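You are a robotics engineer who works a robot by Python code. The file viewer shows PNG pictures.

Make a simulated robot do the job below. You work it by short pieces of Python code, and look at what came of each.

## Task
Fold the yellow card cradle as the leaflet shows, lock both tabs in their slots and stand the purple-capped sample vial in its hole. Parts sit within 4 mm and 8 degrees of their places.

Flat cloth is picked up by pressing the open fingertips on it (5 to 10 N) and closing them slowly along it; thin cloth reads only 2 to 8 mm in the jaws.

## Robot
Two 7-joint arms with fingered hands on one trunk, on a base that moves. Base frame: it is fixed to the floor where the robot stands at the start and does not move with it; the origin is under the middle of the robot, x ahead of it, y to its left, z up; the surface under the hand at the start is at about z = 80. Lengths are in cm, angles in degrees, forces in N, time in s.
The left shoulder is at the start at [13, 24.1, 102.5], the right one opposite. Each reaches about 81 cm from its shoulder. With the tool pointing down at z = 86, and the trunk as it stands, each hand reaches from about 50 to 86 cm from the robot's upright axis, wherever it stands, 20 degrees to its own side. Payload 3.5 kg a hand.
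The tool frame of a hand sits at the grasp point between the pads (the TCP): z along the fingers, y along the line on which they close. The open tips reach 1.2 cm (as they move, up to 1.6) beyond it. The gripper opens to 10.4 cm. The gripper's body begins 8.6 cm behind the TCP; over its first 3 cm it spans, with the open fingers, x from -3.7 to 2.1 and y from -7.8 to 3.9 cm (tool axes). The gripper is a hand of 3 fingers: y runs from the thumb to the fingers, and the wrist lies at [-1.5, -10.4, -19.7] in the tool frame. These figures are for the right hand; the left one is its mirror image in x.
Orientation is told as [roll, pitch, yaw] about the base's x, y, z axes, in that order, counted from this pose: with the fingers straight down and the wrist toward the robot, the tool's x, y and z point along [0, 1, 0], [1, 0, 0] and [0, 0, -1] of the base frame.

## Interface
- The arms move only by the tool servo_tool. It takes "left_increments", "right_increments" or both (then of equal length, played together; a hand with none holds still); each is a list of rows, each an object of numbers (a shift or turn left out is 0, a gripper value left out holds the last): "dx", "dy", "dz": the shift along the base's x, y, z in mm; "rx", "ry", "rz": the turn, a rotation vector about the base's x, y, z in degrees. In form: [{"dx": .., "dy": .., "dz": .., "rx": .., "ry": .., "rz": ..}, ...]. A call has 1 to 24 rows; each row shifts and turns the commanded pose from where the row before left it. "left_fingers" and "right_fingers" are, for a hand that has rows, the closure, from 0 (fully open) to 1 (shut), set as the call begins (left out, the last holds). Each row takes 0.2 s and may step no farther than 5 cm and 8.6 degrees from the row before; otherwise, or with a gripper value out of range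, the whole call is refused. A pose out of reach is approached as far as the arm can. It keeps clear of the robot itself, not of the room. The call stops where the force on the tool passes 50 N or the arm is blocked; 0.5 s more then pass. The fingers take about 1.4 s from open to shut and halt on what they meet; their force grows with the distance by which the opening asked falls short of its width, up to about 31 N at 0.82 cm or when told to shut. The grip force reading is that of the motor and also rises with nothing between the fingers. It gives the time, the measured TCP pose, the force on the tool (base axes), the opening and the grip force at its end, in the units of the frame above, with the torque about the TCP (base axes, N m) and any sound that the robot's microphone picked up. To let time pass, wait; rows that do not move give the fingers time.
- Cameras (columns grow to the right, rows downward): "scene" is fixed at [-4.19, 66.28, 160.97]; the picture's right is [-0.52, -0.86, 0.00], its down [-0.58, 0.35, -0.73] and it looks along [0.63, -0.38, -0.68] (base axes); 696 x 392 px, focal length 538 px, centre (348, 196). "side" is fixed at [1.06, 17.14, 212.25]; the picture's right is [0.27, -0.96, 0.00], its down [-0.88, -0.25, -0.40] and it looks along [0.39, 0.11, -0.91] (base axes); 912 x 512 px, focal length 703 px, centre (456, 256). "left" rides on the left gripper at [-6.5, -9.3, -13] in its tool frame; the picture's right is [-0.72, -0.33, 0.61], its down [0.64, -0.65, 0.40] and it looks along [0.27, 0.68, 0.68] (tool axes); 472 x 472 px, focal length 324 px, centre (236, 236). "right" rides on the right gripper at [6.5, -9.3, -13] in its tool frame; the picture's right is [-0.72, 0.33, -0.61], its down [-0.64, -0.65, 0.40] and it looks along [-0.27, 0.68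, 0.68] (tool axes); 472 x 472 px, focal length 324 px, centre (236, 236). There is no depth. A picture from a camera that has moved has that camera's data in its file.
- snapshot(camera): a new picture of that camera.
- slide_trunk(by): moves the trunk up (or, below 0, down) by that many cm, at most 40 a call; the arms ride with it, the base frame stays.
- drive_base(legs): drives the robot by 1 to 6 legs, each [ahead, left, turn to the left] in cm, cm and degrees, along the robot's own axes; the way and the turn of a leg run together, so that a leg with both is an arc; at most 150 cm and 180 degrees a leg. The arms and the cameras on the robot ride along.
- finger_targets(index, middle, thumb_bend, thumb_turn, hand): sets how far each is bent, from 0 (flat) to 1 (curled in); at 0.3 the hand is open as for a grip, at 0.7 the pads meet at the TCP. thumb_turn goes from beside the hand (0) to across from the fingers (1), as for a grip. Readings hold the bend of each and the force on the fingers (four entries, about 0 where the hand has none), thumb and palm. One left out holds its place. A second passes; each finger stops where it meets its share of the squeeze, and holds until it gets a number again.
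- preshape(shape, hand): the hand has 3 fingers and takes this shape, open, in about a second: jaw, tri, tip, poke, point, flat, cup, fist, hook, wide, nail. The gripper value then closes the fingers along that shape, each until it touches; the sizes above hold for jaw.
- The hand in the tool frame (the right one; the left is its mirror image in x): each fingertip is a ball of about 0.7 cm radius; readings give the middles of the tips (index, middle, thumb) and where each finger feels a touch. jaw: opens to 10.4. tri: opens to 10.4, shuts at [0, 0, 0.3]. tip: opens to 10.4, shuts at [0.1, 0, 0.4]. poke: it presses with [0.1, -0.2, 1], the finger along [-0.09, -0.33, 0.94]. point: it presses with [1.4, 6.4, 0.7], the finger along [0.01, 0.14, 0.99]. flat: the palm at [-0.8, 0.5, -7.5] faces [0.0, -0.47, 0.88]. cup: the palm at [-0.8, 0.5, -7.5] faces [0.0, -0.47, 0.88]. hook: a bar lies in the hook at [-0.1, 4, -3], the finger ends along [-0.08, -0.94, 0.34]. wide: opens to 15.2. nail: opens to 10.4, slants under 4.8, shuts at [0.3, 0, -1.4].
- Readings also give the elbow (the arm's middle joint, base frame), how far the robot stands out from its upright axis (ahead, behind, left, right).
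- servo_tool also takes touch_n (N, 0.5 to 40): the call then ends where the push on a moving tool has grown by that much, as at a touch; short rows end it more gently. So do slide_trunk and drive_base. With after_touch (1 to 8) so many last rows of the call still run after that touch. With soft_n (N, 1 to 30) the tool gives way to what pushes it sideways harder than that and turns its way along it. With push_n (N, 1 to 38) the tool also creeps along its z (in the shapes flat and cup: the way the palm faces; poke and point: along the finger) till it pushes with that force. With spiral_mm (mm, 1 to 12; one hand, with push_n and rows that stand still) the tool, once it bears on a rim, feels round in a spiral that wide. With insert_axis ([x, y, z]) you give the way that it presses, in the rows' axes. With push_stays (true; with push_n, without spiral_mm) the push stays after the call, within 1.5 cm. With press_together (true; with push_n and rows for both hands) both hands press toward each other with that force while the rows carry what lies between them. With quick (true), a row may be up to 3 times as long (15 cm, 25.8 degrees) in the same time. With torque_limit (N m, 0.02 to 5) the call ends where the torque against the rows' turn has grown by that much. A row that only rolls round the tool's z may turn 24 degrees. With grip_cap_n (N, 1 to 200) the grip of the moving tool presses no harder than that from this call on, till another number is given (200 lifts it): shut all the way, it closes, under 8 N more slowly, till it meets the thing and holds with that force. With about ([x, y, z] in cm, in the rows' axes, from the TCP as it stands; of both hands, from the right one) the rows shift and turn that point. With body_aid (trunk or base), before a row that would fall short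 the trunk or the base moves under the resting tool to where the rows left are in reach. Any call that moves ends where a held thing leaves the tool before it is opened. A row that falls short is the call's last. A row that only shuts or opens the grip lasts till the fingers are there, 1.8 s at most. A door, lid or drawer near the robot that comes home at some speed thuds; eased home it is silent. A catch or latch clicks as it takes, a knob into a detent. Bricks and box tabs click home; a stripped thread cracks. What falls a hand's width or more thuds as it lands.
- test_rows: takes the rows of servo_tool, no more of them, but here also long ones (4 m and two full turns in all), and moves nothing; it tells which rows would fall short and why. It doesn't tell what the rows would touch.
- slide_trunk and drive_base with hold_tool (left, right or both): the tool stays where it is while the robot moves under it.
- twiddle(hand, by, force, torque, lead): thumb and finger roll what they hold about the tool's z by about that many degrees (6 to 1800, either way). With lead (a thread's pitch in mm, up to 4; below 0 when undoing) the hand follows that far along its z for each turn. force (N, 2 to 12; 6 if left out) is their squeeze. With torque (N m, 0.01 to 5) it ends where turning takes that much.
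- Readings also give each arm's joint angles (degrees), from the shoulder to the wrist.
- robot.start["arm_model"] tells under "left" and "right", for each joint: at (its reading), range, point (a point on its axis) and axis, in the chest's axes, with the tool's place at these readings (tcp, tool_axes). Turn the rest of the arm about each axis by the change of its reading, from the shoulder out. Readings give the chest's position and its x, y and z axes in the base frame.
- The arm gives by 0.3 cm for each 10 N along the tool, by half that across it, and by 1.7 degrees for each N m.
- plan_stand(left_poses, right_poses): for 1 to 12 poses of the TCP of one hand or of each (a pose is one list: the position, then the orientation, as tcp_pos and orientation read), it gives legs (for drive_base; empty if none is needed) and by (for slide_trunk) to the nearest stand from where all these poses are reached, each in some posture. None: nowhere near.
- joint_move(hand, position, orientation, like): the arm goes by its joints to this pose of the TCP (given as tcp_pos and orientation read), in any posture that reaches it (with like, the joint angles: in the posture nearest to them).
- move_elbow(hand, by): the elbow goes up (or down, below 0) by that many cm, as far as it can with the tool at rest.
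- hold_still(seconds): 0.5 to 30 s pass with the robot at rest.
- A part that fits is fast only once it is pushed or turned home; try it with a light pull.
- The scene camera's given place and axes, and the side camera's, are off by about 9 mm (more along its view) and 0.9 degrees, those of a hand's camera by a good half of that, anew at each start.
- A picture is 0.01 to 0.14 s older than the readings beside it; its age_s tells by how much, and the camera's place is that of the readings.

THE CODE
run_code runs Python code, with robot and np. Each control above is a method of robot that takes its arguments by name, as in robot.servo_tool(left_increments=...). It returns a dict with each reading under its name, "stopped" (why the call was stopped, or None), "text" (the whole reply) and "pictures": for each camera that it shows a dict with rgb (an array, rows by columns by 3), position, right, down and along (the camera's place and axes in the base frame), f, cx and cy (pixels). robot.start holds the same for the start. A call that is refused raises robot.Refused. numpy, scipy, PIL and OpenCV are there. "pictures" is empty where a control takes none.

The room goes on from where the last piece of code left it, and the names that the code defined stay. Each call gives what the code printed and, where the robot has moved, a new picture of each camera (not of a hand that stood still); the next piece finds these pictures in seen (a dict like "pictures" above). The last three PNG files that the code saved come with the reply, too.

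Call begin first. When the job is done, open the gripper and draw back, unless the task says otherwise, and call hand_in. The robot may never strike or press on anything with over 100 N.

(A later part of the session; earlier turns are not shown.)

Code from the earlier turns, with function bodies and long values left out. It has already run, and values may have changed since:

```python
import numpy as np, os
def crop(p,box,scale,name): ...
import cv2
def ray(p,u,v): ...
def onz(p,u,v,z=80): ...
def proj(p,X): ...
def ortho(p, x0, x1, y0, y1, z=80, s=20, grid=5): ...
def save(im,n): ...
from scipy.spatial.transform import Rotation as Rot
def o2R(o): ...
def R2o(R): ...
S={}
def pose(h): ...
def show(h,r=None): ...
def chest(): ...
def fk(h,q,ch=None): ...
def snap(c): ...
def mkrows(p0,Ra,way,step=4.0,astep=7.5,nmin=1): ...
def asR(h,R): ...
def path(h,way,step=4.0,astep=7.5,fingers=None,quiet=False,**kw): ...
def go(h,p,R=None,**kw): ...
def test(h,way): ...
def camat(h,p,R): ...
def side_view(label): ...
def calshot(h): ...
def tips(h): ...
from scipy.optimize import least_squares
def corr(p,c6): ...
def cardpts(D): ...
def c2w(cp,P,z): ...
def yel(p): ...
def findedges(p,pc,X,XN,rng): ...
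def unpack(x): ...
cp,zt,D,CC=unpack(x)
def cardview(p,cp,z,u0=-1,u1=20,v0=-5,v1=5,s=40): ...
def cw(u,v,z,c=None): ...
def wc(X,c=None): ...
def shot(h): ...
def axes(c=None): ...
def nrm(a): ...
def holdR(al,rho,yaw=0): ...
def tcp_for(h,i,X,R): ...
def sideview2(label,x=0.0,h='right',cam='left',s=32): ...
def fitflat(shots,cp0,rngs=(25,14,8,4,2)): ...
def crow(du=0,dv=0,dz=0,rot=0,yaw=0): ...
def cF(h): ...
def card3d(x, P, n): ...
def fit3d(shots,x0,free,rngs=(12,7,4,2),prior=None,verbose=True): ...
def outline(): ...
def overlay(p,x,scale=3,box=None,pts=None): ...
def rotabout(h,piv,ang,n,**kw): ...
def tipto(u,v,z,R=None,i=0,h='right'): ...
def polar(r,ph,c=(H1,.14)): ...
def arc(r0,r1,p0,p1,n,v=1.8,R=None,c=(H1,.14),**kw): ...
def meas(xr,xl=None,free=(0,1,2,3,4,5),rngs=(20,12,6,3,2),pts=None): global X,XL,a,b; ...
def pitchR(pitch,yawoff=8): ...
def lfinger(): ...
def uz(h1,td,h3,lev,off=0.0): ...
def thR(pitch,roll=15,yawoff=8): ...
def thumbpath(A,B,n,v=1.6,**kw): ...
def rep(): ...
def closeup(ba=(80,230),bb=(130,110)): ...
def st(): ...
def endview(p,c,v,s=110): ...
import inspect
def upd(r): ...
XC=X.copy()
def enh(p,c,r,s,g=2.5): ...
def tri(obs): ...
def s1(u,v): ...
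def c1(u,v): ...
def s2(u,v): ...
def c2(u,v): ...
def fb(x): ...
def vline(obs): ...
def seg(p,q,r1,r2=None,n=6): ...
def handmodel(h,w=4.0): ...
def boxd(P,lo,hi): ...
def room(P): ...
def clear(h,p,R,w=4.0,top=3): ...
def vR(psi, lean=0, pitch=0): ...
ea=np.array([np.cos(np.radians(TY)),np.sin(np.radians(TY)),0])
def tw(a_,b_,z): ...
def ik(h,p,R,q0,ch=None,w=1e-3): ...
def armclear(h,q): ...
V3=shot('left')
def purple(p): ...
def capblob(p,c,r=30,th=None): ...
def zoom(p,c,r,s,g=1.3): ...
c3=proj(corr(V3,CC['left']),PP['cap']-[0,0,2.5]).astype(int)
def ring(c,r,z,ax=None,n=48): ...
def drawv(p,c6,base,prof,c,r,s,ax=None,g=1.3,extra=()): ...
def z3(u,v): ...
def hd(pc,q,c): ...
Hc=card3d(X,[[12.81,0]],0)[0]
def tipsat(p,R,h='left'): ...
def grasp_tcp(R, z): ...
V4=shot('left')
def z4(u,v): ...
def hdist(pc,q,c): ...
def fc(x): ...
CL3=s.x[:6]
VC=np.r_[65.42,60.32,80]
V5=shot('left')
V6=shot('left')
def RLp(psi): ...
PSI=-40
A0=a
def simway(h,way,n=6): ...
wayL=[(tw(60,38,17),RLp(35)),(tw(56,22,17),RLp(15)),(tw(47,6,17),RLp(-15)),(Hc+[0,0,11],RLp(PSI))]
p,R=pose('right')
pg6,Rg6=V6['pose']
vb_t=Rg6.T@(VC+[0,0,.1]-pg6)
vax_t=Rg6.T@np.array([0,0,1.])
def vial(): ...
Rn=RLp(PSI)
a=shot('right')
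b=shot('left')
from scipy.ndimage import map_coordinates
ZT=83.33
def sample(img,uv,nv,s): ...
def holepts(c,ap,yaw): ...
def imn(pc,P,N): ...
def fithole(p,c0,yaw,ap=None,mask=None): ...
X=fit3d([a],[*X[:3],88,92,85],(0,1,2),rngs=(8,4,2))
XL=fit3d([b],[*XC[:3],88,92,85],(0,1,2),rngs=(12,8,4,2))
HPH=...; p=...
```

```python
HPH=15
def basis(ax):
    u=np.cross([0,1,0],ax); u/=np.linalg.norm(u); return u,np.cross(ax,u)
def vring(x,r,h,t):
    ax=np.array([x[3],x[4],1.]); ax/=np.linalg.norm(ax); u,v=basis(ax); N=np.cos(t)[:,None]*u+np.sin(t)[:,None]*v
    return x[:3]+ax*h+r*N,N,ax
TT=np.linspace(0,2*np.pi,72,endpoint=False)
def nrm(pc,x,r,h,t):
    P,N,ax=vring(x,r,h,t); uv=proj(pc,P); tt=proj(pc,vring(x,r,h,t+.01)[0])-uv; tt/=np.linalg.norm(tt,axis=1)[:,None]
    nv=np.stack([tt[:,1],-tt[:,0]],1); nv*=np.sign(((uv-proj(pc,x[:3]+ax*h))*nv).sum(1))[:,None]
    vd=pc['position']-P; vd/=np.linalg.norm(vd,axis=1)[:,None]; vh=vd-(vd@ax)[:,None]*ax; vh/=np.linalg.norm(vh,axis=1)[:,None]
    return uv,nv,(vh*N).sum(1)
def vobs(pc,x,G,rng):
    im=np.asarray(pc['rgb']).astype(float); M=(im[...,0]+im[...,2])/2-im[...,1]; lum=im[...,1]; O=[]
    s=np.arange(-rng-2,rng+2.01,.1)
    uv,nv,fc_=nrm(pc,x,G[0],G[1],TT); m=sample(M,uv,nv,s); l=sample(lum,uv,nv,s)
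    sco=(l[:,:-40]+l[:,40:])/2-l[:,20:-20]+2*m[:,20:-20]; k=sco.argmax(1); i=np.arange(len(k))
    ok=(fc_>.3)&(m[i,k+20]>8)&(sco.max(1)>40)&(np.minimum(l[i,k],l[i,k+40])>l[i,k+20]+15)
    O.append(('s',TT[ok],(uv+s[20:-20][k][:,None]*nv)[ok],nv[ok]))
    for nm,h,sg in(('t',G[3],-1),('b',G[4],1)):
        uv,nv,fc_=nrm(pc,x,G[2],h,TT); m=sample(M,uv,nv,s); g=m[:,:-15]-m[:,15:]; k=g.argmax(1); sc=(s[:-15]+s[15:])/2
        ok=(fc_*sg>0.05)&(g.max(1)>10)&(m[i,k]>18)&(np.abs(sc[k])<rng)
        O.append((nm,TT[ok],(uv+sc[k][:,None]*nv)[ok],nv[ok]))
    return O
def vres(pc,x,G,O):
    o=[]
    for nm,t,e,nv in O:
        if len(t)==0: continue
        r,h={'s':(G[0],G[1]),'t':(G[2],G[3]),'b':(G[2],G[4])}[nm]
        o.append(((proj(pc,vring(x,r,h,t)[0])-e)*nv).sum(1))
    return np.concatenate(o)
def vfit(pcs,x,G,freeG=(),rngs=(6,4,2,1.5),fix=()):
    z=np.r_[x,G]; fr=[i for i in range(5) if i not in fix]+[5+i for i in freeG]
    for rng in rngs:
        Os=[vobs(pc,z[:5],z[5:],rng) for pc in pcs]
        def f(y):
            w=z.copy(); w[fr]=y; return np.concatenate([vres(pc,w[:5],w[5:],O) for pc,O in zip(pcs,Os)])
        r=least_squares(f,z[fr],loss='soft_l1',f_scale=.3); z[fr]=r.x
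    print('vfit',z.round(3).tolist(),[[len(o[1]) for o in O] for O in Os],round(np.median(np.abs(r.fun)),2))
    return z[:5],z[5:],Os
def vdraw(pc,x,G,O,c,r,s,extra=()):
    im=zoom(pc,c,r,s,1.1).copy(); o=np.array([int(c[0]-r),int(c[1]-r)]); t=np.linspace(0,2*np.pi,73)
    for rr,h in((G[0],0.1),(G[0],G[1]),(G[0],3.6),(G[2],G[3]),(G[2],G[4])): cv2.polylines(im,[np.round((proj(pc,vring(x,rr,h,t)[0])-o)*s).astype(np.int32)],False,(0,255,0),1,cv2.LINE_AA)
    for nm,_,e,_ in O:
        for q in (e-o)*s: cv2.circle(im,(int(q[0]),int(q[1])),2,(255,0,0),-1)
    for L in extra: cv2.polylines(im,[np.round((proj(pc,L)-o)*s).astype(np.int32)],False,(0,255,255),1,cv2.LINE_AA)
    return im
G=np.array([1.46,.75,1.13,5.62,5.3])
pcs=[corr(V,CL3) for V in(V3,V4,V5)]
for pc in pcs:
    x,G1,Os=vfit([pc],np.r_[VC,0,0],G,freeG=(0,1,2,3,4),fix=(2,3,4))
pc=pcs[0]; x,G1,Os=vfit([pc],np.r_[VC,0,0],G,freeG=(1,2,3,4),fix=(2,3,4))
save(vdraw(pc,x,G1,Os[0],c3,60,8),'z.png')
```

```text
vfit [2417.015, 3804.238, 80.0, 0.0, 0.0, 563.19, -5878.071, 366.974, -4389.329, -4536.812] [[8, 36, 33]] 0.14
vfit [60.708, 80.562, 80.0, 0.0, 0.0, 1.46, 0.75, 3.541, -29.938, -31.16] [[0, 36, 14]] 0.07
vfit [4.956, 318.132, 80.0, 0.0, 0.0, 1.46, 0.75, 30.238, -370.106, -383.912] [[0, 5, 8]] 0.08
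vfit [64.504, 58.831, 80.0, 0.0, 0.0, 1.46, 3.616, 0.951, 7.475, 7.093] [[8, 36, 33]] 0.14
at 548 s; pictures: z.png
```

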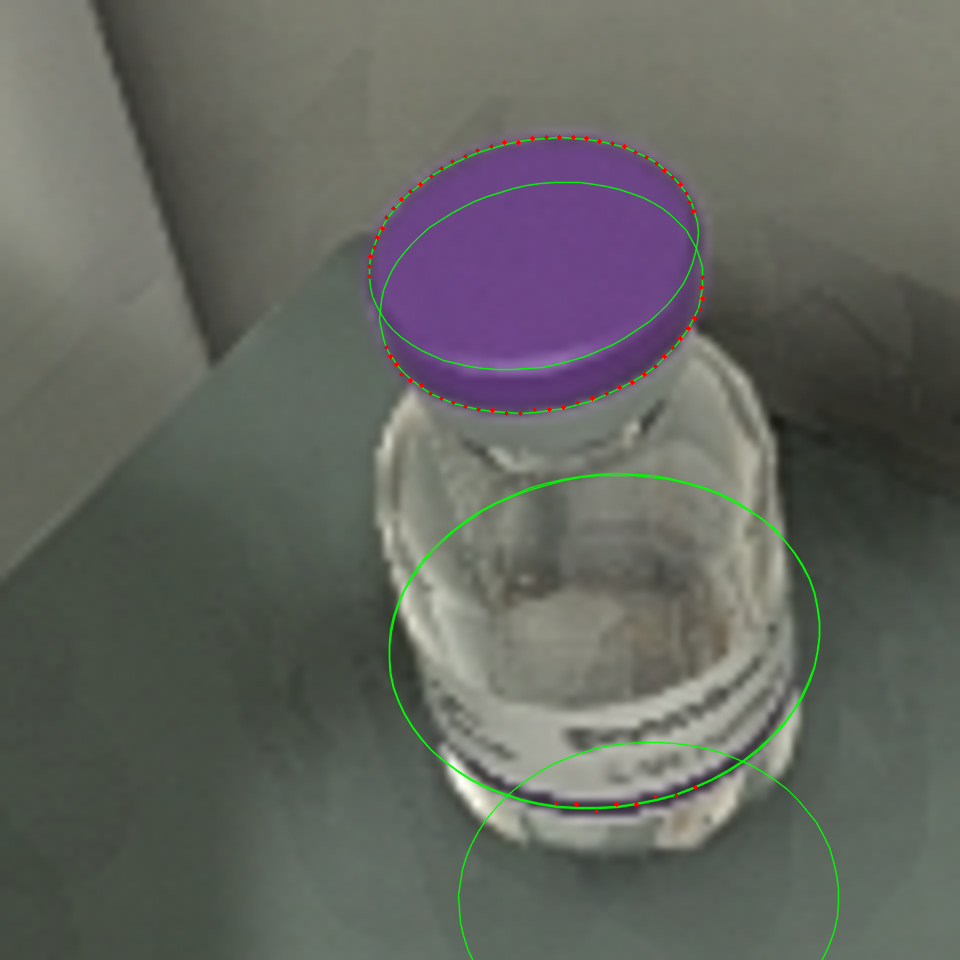

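```python
src=inspect.getsource(vobs).replace("(m[i,k+20]>8)&(sco.max(1)>40)","(m[i,k+20]>2)&(sco.max(1)>25)").replace("+15)","+10)")
exec(src)
G=np.array([1.46,.75,1.12,5.67,5.28])
x,G1,Os=vfit([corr(V3,CL3)],np.r_[VC,0,0],G,freeG=(1,2,4),fix=(2,3,4))
x,G2,Os=vfit([corr(V,CL3) for V in (V3,V5)],np.r_[VC,0,0],G1,freeG=(1,2,3,4),fix=(2,3,4))
G=G1.copy()
HREF=np.array([39.17,2.64,ZT])
def tied(p,hc):
    pc=corr(p,CC[p['hand']]); d=np.r_[hc[:2],ZT]-pc['position']; d/=np.linalg.norm(d); sh=HREF-np.r_[hc[:2],ZT]
    pc['position']=pc['position']+sh; return pc
ha=fithole(a,[38.91,2.2],13.8,ap=1.505); hb=fithole(b,[39.17,2.64],13.4,ap=1.505); print(ha[:3],hb[:3])
pa=tied(a,ha[0]); pb=tied(b,hb[0])
vb,vax=vial(); x0=np.r_[vb+[0,0,.1],0,0]
xv,G3,Os=vfit([pa,pb],x0,G,rngs=(9,6,4,2,1.5))
xv2,G3,Os=vfit([pa,pb],xv,G,freeG=(0,1,2),rngs=(2,1.5))
HP=holepts(HREF[:2],1.505,13.6)[0]; HP=np.vstack([HP,HP[:1]])
def both(xv,G,Os,pa,pb):
    c=xv[:3]+[0,0,1.8]
    save(np.hstack([vdraw(pa,xv,G,Os[0],proj(pa,c),60,6,[HP]),vdraw(pb,xv,G,Os[1],proj(pb,c),60,6,[HP])]),'z.png')
both(xv,G,Os,pa,pb); print(xv[:3]-HREF,np.degrees(xv[3:]))
```

```text
vfit [65.47, 60.367, 80.0, 0.0, 0.0, 1.46, 0.845, 1.102, 5.67, 5.229] [[18, 36, 33]] 0.14
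vfit [65.316, 60.114, 80.0, 0.0, 0.0, 1.46, 1.289, 1.074, 5.965, 5.53] [[18, 36, 33], [9, 7, 7]] 0.15
(array([38.91,  2.21,  1.55]), np.int64(30), np.float64(0.18105811459965626)) (array([39.17,  2.64,  1.55]), np.int64(16), np.float64(0.1358621936880732))
vfit [38.974, 2.554, 85.512, 0.078, 0.105, 1.46, 0.845, 1.102, 5.67, 5.229] [[24, 30, 21], [18, 34, 18]] 0.25
vfit [38.854, 2.549, 85.523, 0.102, 0.102, 1.406, 0.886, 1.082, 5.67, 5.229] [[25, 29, 21], [19, 35, 18]] 0.14
[-0.2  -0.09  2.18] [4.45 6.02]
at 548 s; pictures: z.png
```

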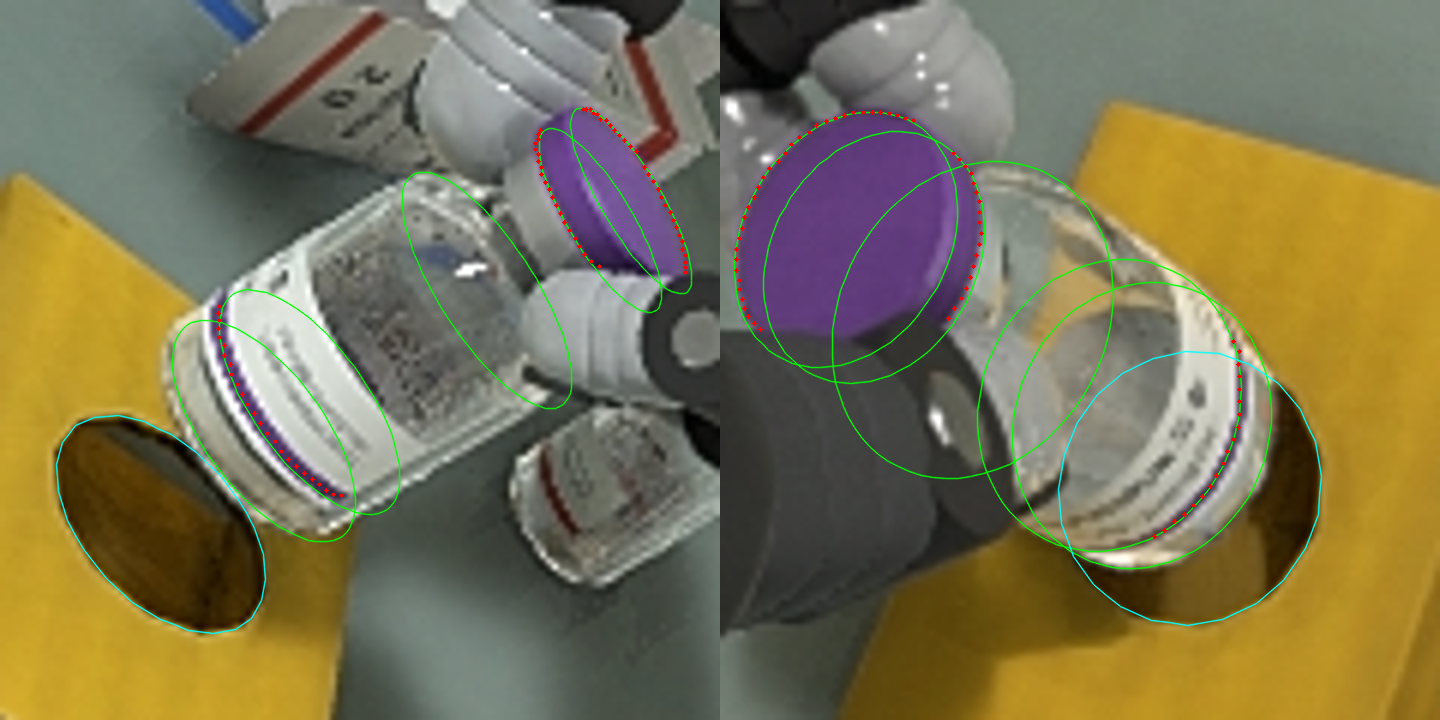

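```python
G=G3.copy(); xv=xv2.copy()
def setvial(xv):
    global vb_t,vax_t
    p,R=pose('left'); ax=np.array([xv[3],xv[4],1.]); ax/=np.linalg.norm(ax); vb_t=R.T@(xv[:3]-p); vax_t=R.T@ax
def vpose(target):
    p,R=pose('left'); ax=R@vax_t; k=np.cross(ax,[0,0,1.]); R2=Rot.from_rotvec(k).as_matrix()@R; return np.array(target)-R2@vb_t,R2
HA=ha[0][:2].copy(); HB=hb[0][:2].copy()
def look(freeG=(),refit=True):
    global a,b,pa,pb,xv,Os,HA,HB
    a=shot('right'); b=shot('left')
    X=fit3d([a],[*XA0,88,92,85],(0,1,2),rngs=(6,3,2),verbose=False); XL=fit3d([b],[*XB0,88,92,85],(0,1,2),rngs=(6,3,2),verbose=False)
    h1=card3d(X,[[12.81,0]],0)[0][:2]+DA; h2=card3d(XL,[[12.81,0]],0)[0][:2]+DB
    print('cradle',X[:3],XL[:3],'hole by outline',h1,h2,'by rim',fithole(a,h1,X[2],ap=1.505)[:2],fithole(b,h2,XL[2],ap=1.505)[:2])
    pa=tied(a,h1); pb=tied(b,h2); vb,vax=vial()
    xv,_,Os=vfit([pa,pb],np.r_[vb,vax[:2]/vax[2]],G,freeG=freeG,rngs=(4,2,1.5))
    both(xv,G,Os,pa,pb); print('offset',xv[:3]-HREF,'tilt',np.degrees(xv[3:]),'predicted',vb-HREF)
XA0=X[:3].copy(); XB0=XL[:3].copy(); DA=HA-card3d(X,[[12.81,0]],0)[0][:2]; DB=HB-card3d(XL,[[12.81,0]],0)[0][:2]
setvial(xv)
go('left',*vpose(HREF+[0,0,2.0]),step=.5,astep=2)
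go('left',*vpose(HREF+[0,0,.8]),step=.4,astep=2)
look()
```

```text
left pos [39.01, 2.56, 90.57] ori [-4.9, -2.3, -27.3] F [0.2, 0.1, 0.0] M [-0.01, 0.0, 0.01] w 1.3 ff [2.3, 3.6, 0.0, 0.1, 5.7, 0.1] q [94.4, 3.7, -90.9, 110.0, 43.8, -87.8, 93.3] elb [41.58, 36.42, 109.49] stopped None
left pos [38.99, 2.46, 89.21] ori [-4.9, -2.3, -27.3] F [-0.8, 0.6, -0.3] M [-0.02, 0.0, 0.0] w 1.3 ff [2.3, 3.7, 0.0, 0.1, 5.6, 0.0] q [94.0, 3.5, -92.9, 109.5, 42.7, -86.3, 94.4] elb [41.37, 36.25, 109.37] stopped None
cradle [34.8   1.24 13.79] [34.96  1.59 13.21] hole by outline [38.91  2.21] [39.1   2.55] by rim (array([38.91,  2.21,  1.55]), np.int64(21)) (array([39.09,  2.57,  1.55]), np.int64(17))
vfit [39.113, 2.503, 84.111, 0.001, 0.007, 1.406, 0.886, 1.082, 5.67, 5.229] [[25, 35, 20], [19, 35, 18]] 0.2
offset [-0.06 -0.14  0.78] tilt [0.07 0.42] predicted [-0.07 -0.07  0.71]
at 550 s; pictures: scene, left, side, z.png
```

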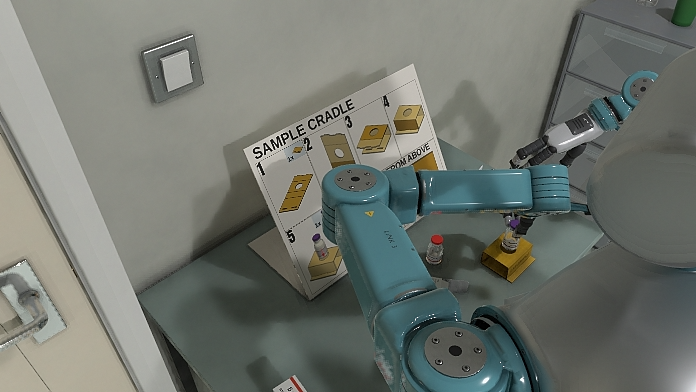

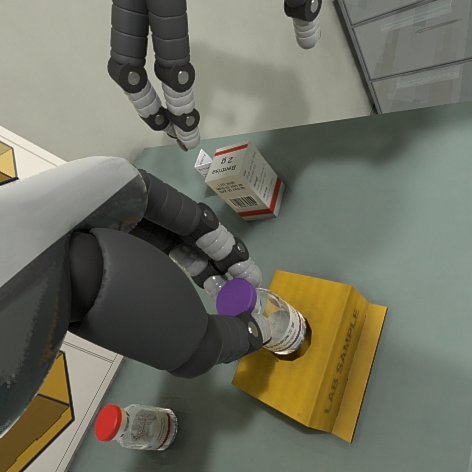

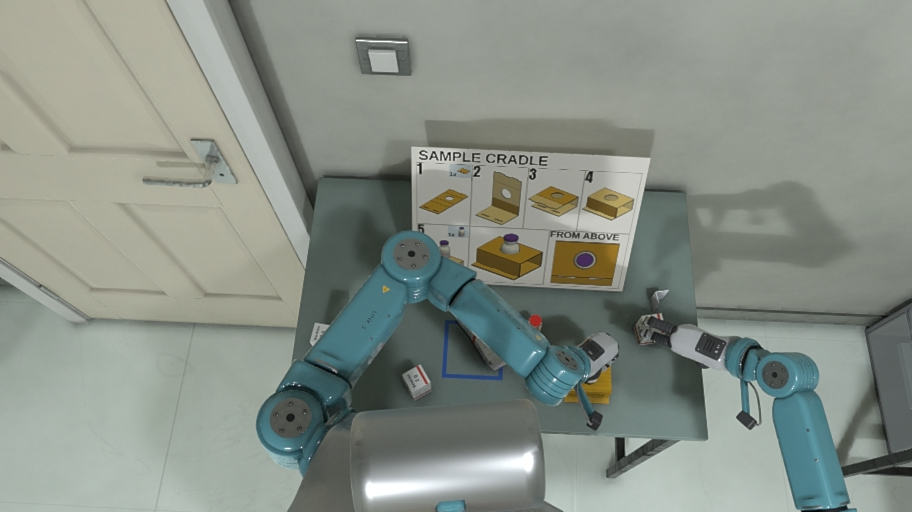

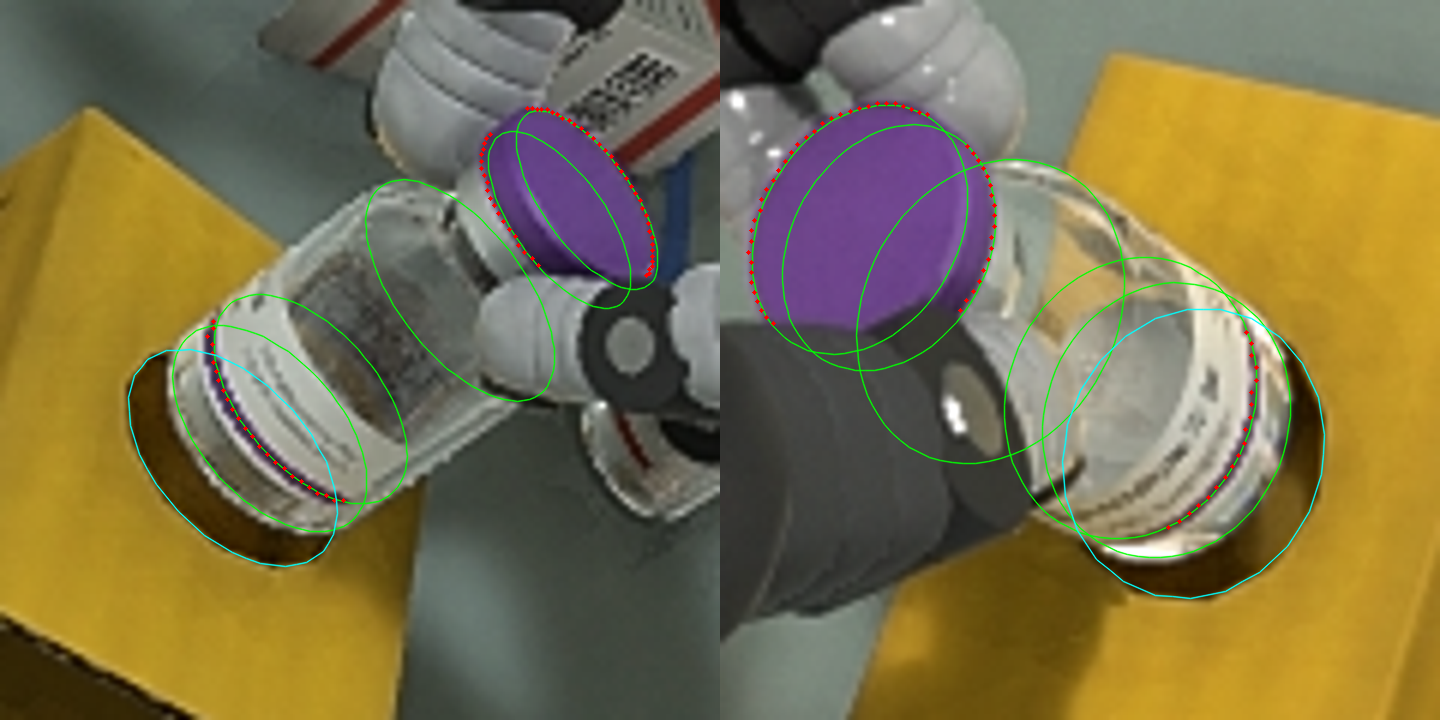

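```python
def nudge(d,n=2,**kw):
    d=np.array(d)*10/n
    r=upd(robot.servo_tool(left_increments=[dict(dx=float(d[0]),dy=float(d[1]),dz=float(d[2]))]*n+[{},{}],**kw)); show('left'); return r
setvial(xv); o=xv[:3]-HREF
nudge([-o[0],-o[1],-.42],3)
look()
```

```text
left pos [39.17, 2.65, 88.94] ori [-5.0, -2.3, -27.3] F [-0.3, 0.0, -0.4] M [0.01, -0.02, -0.02] w 1.3 ff [2.2, 3.7, 0.0, 0.1, 5.6, 0.1] q [93.5, 4.0, -93.3, 109.7, 42.1, -85.9, 94.4] elb [41.22, 36.56, 108.61] stopped None
cradle [34.8   1.24 13.82] [35.02  1.61 13.06] hole by outline [38.91  2.21] [39.17  2.56] by rim (array([38.91,  2.21,  1.55]), np.int64(20)) (array([39.17,  2.57,  1.55]), np.int64(18))
vfit [39.23, 2.704, 83.732, 0.001, 0.006, 1.406, 0.886, 1.082, 5.67, 5.229] [[25, 36, 21], [18, 35, 17]] 0.19
offset [0.06 0.06 0.4 ] tilt [0.04 0.36] predicted [0.12 0.05 0.51]
at 551 s; pictures: scene, left, side, z.png
```

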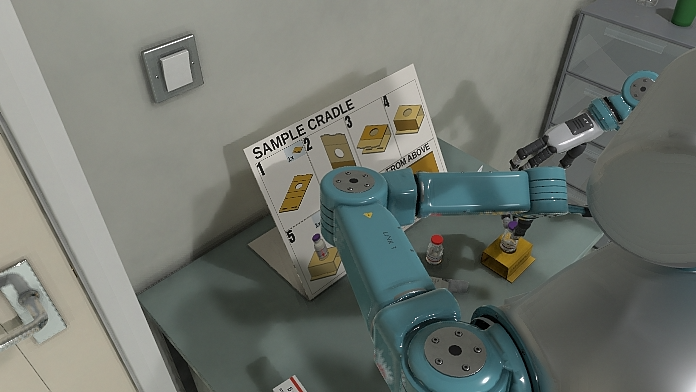

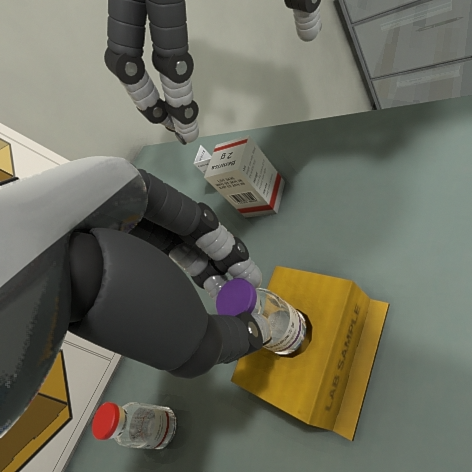

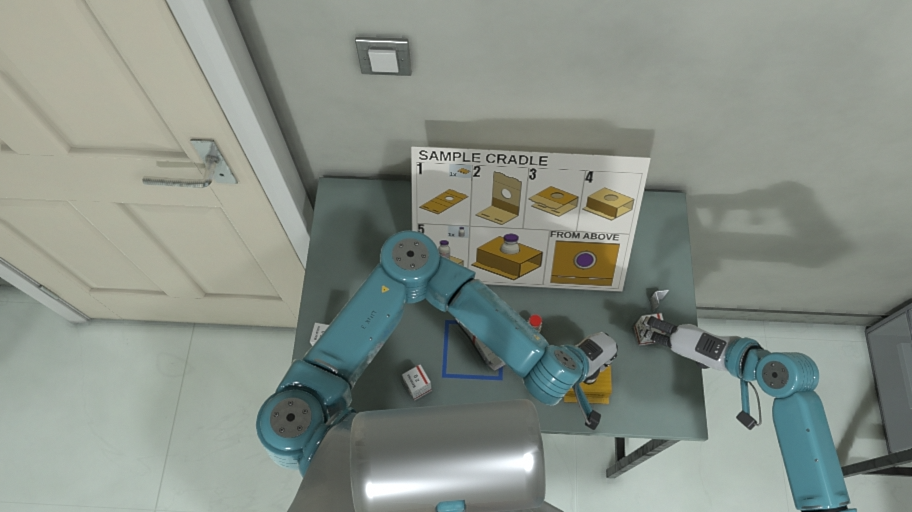

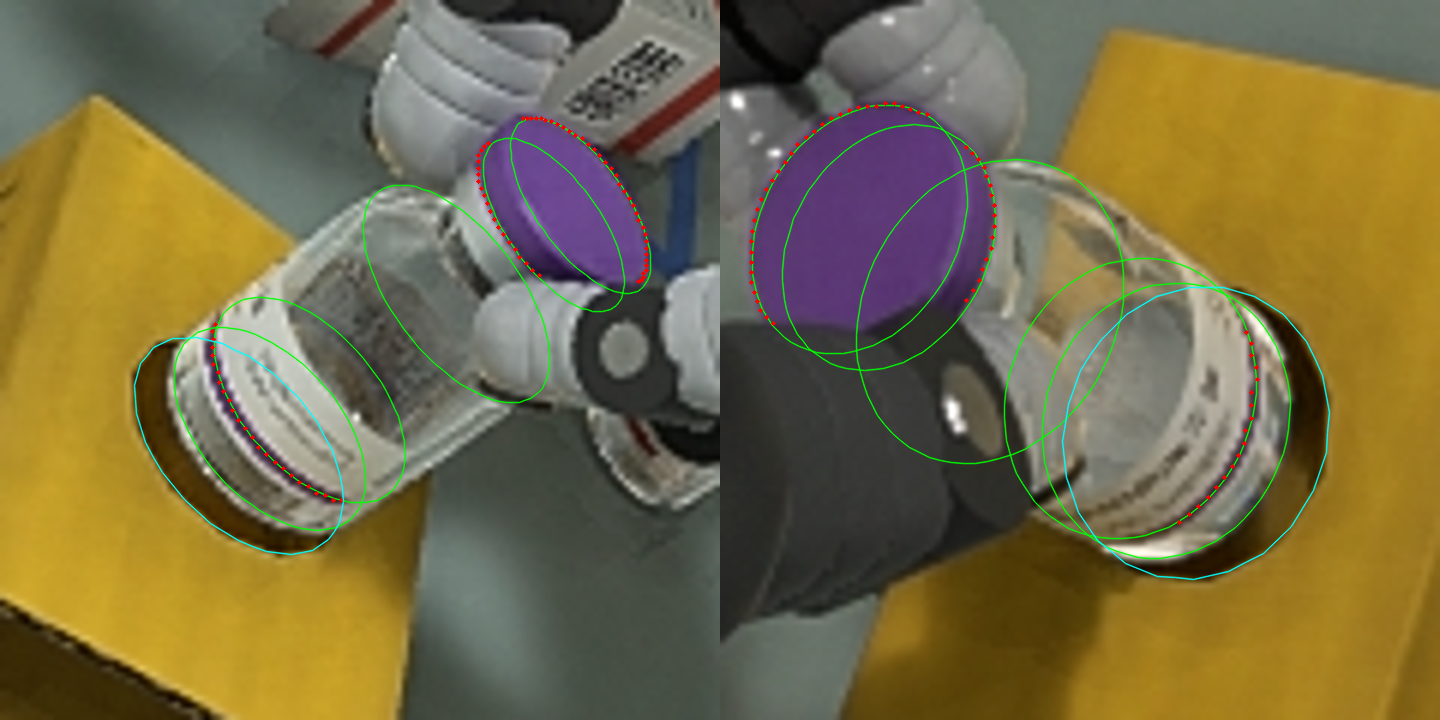

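```python
setvial(xv)
nudge([-.08,-.06,-.25],3)
look()
```

```text
left pos [39.03, 2.68, 88.55] ori [-4.9, -2.3, -27.3] F [0.6, -0.8, -0.1] M [0.0, 0.03, 0.04] w 1.3 ff [2.1, 3.7, 0.1, 0.0, 5.6, 0.0] q [93.2, 3.8, -93.5, 109.6, 41.7, -85.9, 94.6] elb [41.2, 36.48, 108.55] stopped None
cradle [34.81  1.24 13.83] [35.03  1.58 13.38] hole by outline [38.92  2.21] [39.17  2.56] by rim (array([38.91,  2.21,  1.55]), np.int64(20)) (array([39.16,  2.56,  1.55]), np.int64(18))
vfit [39.128, 2.643, 83.462, -0.003, 0.004, 1.406, 0.886, 1.082, 5.67, 5.229] [[25, 36, 21], [17, 35, 17]] 0.15
offset [-0.04  0.    0.13] tilt [-0.18  0.2 ] predicted [-0.08  0.1   0.01]
at 552 s; pictures: scene, side, z.png
```

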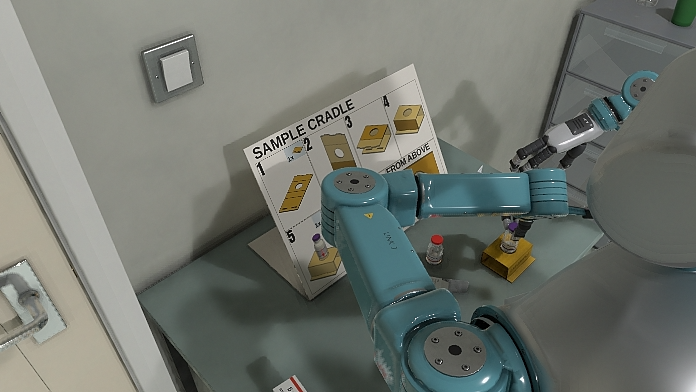

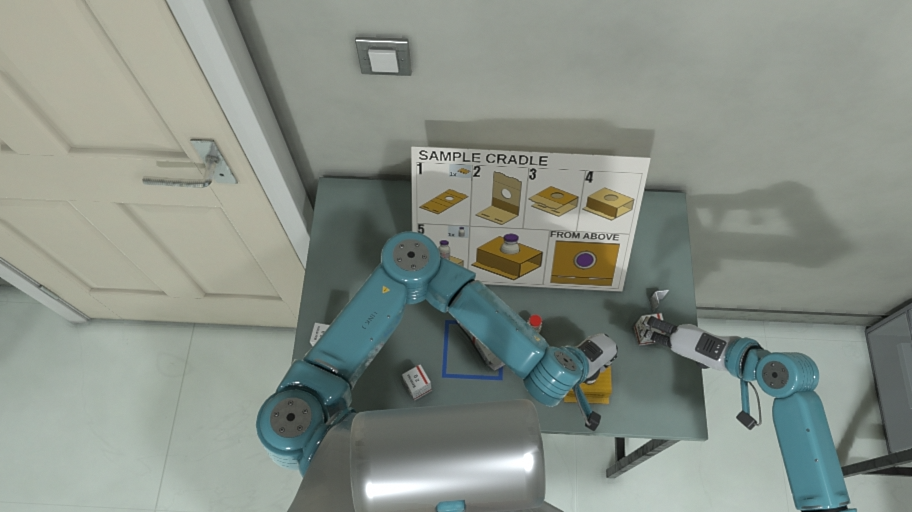

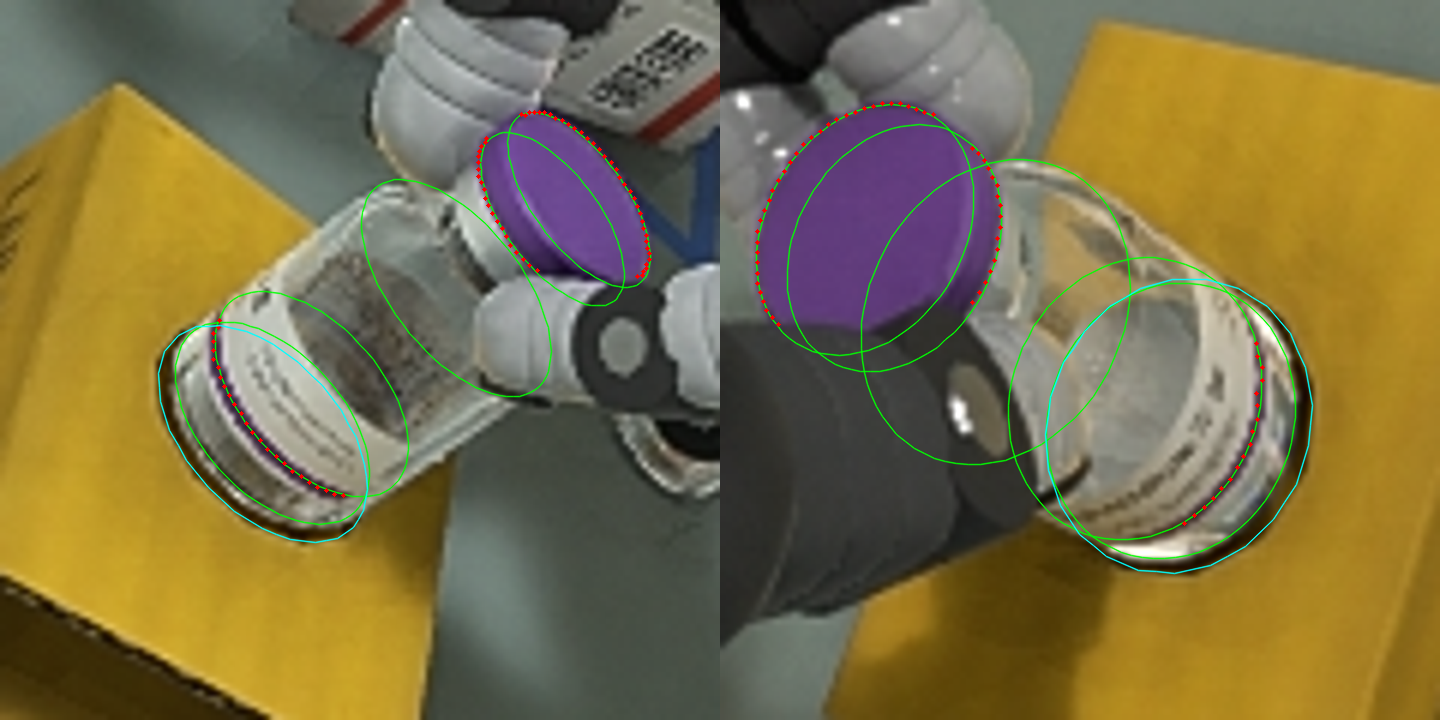

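```python
setvial(xv)
nudge([0,0,-.6],8,touch_n=2.5)
print(S['left_mean force'],S.get('left_touch'))
look()
```

```text
left pos [39.07, 2.73, 87.84] ori [-4.9, -2.3, -27.3] F [0.2, 0.2, -1.5] M [0.0, 0.01, -0.02] w 1.3 ff [2.2, 3.7, 0.0, 0.1, 5.7, 0.1] q [92.5, 3.8, -94.2, 109.3, 40.8, -85.4, 94.8] elb [41.47, 36.44, 108.22] stopped None
[0.07, -0.3, -0.06] [[-0.57, 0.88, 0.19], [0.65, 0.95, 0.52], [0.11, -0.83, 0.2]]
cradle [34.8   1.22 13.82] [35.1   1.6  13.29] hole by outline [38.91  2.2 ] [39.24  2.56] by rim (array([38.9 ,  2.17,  1.55]), np.int64(10)) (array([62642.46, -1901.47,     1.55]), np.int64(0))
vfit [39.117, 2.621, 82.794, -0.001, 0.007, 1.406, 0.886, 1.082, 5.67, 5.229] [[25, 36, 21], [17, 35, 17]] 0.16
offset [-0.05 -0.02 -0.54] tilt [-0.06  0.42] predicted [-0.    0.05 -0.58]
at 554 s; pictures: scene, left, side, z.png
```

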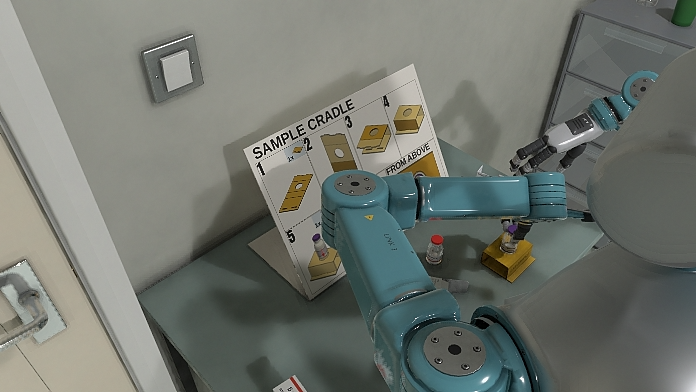

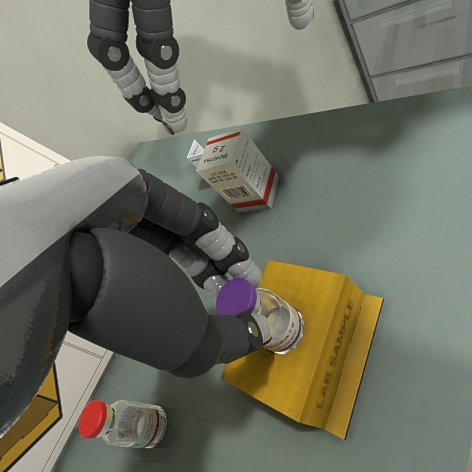

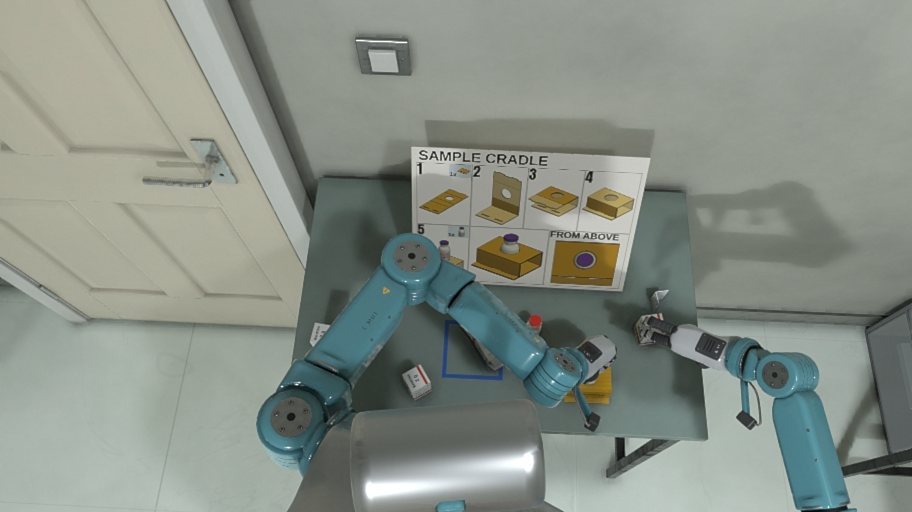

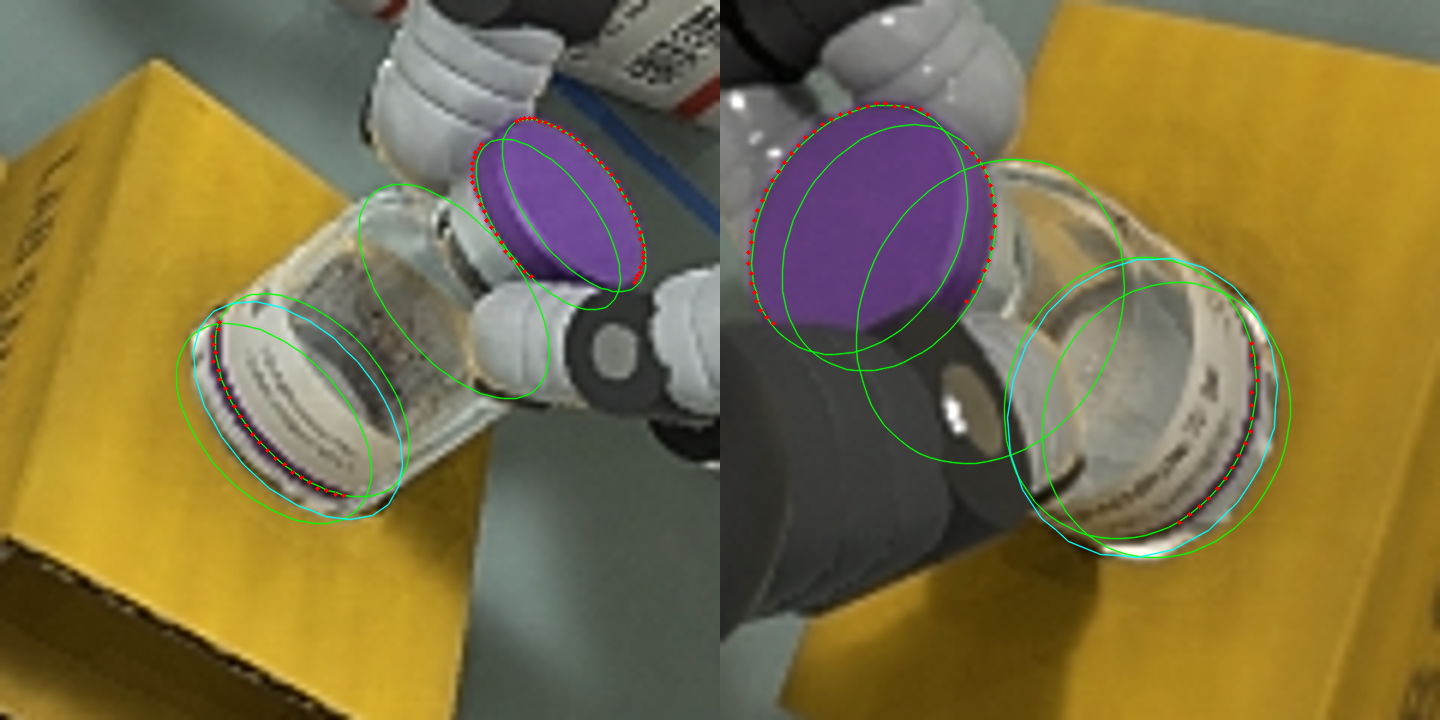

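```python
setvial(xv)
nudge([0.03,0,-2.15],14,touch_n=3)
print(S.get('left_mean force'),S.get('left_touch'))
look(); setvial(xv)
if not S['stopped']:
    rem=xv[2]-80.27
    nudge([0,0,-(rem+.05)],6,touch_n=2.5)
    upd(robot.hold_still(seconds=1)); print(S.get('left_mean force'),S.get('left_touch'))
    look()
crop(a,(0,50,220,270),4,'a.png')
```

```text
left pos [39.15, 2.68, 85.79] ori [-4.9, -2.3, -27.3] F [0.6, 0.1, -0.7] M [-0.02, 0.0, 0.0] w 1.19 ff [2.7, 3.7, 0.0, 0.1, 5.7, 0.1] q [90.3, 3.8, -96.1, 108.4, 37.9, -84.1, 95.3] elb [41.11, 36.48, 107.12] stopped None
[0.14, -0.12, -0.61] [[-0.6, 0.96, 0.15], [0.59, 0.92, 0.51], [0.13, -0.9, 0.26]]
cradle [34.77  1.21 13.75] [34.95  1.49 13.04] hole by outline [38.89  2.18] [39.09  2.44] by rim (array([38.86,  2.18,  1.55]), np.int64(5)) (array([39.09,  2.43,  1.55]), np.int64(5))
vfit [39.118, 2.619, 80.714, 0.011, 0.016, 1.406, 0.886, 1.082, 5.67, 5.229] [[0, 36, 19], [0, 34, 17]] 0.14
offset [-0.05 -0.02 -2.62] tilt [0.61 0.93] predicted [ 0.03 -0.07 -2.59]
>> stopped in row 7 (left hand): the force on the tool changed by as much as was asked; the commanded pose now lies on the row's line, as far along as the tool got
left pos [39.01, 2.62, 85.72] ori [-4.9, -2.3, -27.3] F [0.5, 0.7, 1.7] M [0.0, 0.0, 0.04] w 1.18 ff [2.8, 4.1, 0.0, 0.0, 6.1, 0.1] q [89.9, 3.6, -96.3, 108.1, 37.6, -84.0, 95.3] elb [40.97, 36.06, 106.73] stopped stopped in row 7 (left hand): the force on the tool changed by as much as was asked; the commanded pose now lies on the row's line, as far along as the tool got
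[0.11, -0.49, 0.92] [[-0.71, 0.89, 0.14], [0.56, 0.91, 0.53], [0.1, -0.89, 0.29]]
cradle [34.76  1.2  13.66] [34.86  1.61 13.18] hole by outline [38.87  2.16] [39.    2.57] by rim (array([38.88,  2.16,  1.55]), np.int64(5)) (array([21.52, 35.22,  1.55]), np.int64(0))
vfit [39.028, 2.63, 80.481, 0.016, 0.005, 1.406, 0.886, 1.082, 5.67, 5.229] [[0, 36, 20], [0, 35, 17]] 0.12
offset [-0.14 -0.01 -2.85] tilt [0.9 0.3] predicted [-0.19 -0.09 -2.69]
at 561 s; pictures: scene, left, side, z.png, a.png
```

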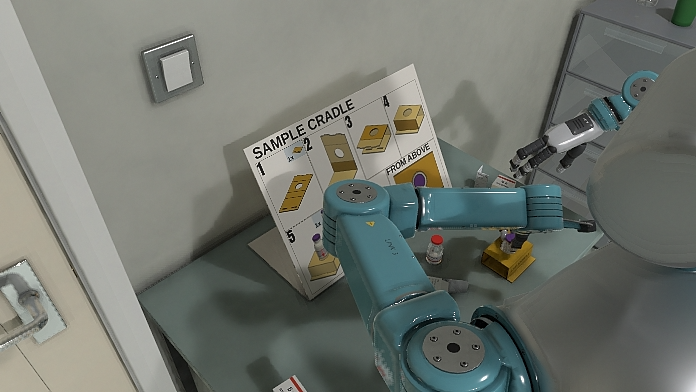

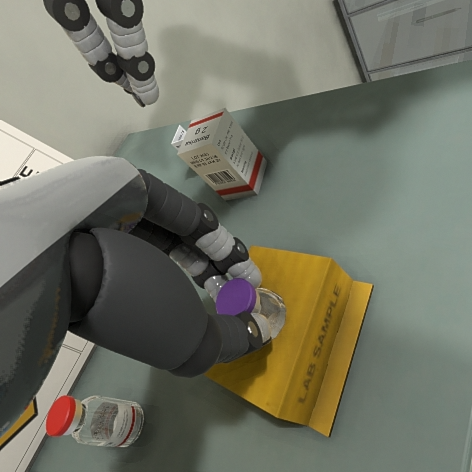

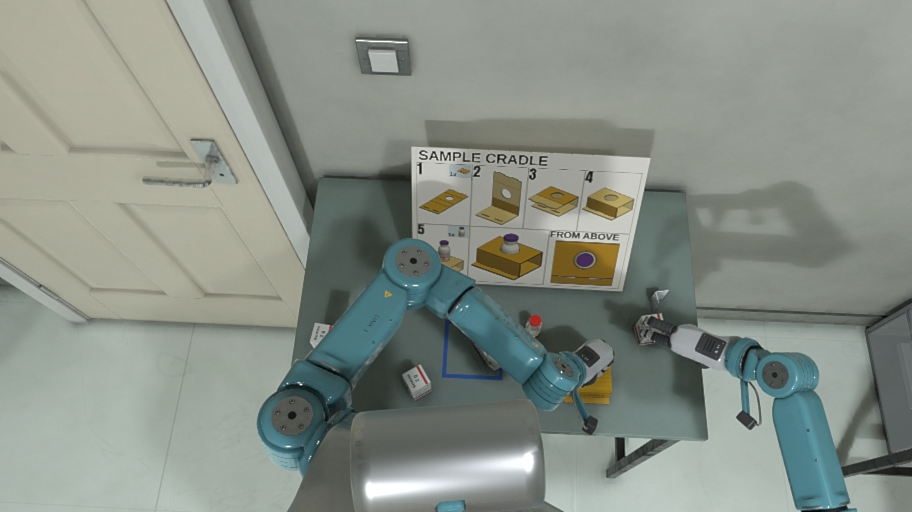

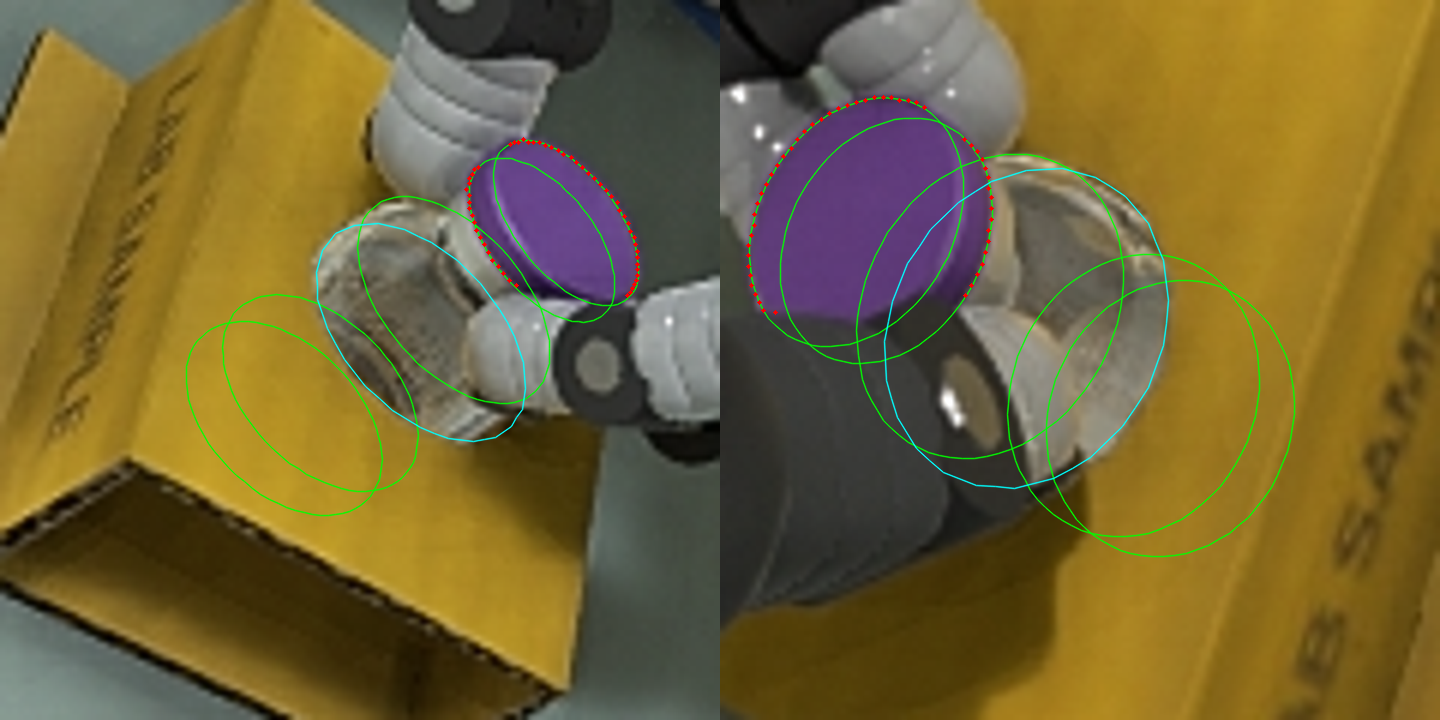

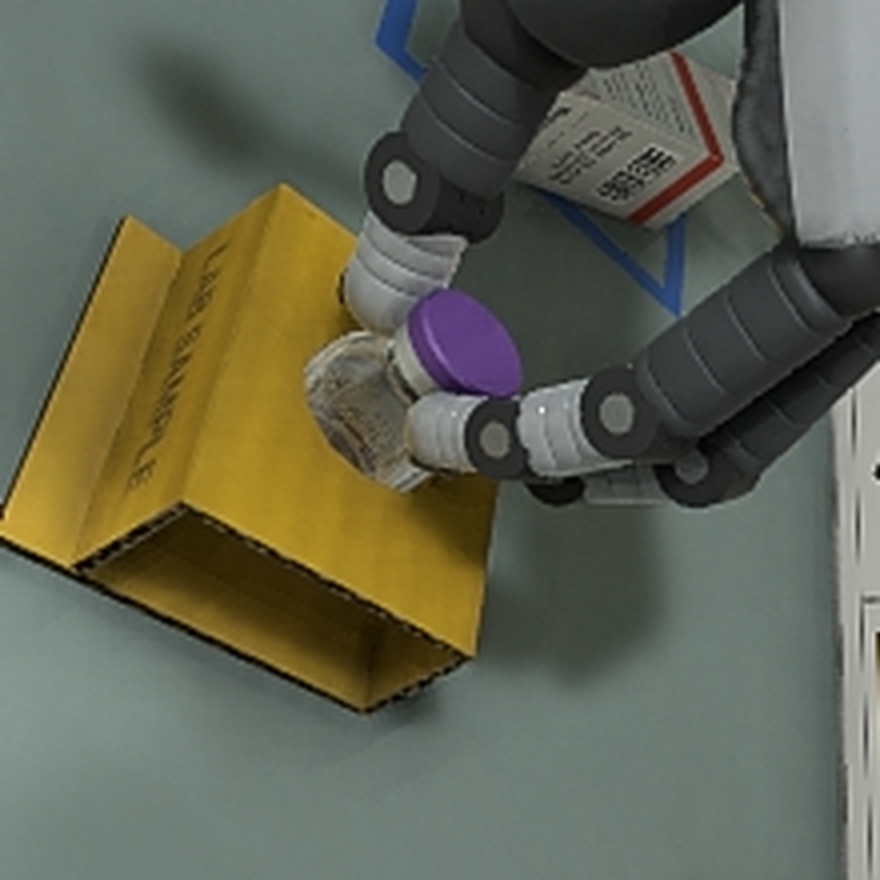

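```python
upd(robot.servo_tool(left_increments=[{}]*8,left_fingers=0.55))
show('left')
look()
p,R=pose('left')
go('left',p+[0,0,7],R,step=.8)
a=shot('right'); b=shot('left')
crop(a,(0,50,220,270),4,'a.png'); crop(b,(200,220,420,440),4,'b.png')
```

```text
left pos [39.02, 2.61, 85.69] ori [-4.9, -2.3, -27.3] F [0.5, -0.1, 0.3] M [0.0, 0.02, 0.01] w 4.46 ff [0.0, 0.0, 0.0, 0.1, 0.0, 0.1] q [89.9, 3.6, -96.3, 108.1, 37.5, -84.0, 95.3] elb [40.97, 36.06, 106.73] stopped None
cradle [34.76  1.2  13.62] [34.86  1.61 13.41] hole by outline [38.88  2.16] [38.99  2.59] by rim (array([38.89,  2.15,  1.55]), np.int64(14)) (array([38.95,  2.6 ,  1.55]), np.int64(6))
vfit [39.082, 2.62, 80.491, 0.001, -0.004, 1.406, 0.886, 1.082, 5.67, 5.229] [[0, 36, 22], [0, 37, 22]] 0.13
offset [-0.09 -0.02 -2.84] tilt [ 0.05 -0.22] predicted [-0.18 -0.09 -2.72]
left pos [38.94, 2.68, 92.54] ori [-5.0, -2.3, -27.3] F [0.6, 0.8, 0.1] M [0.0, -0.02, 0.03] w 4.46 ff [0.1, 0.0, 0.0, 0.1, 0.0, 0.0] q [96.5, 3.7, -88.6, 110.6, 46.6, -89.2, 92.7] elb [41.57, 36.36, 110.6] stopped None
at 566 s; pictures: scene, left, side, z.png, a.png, b.png
```

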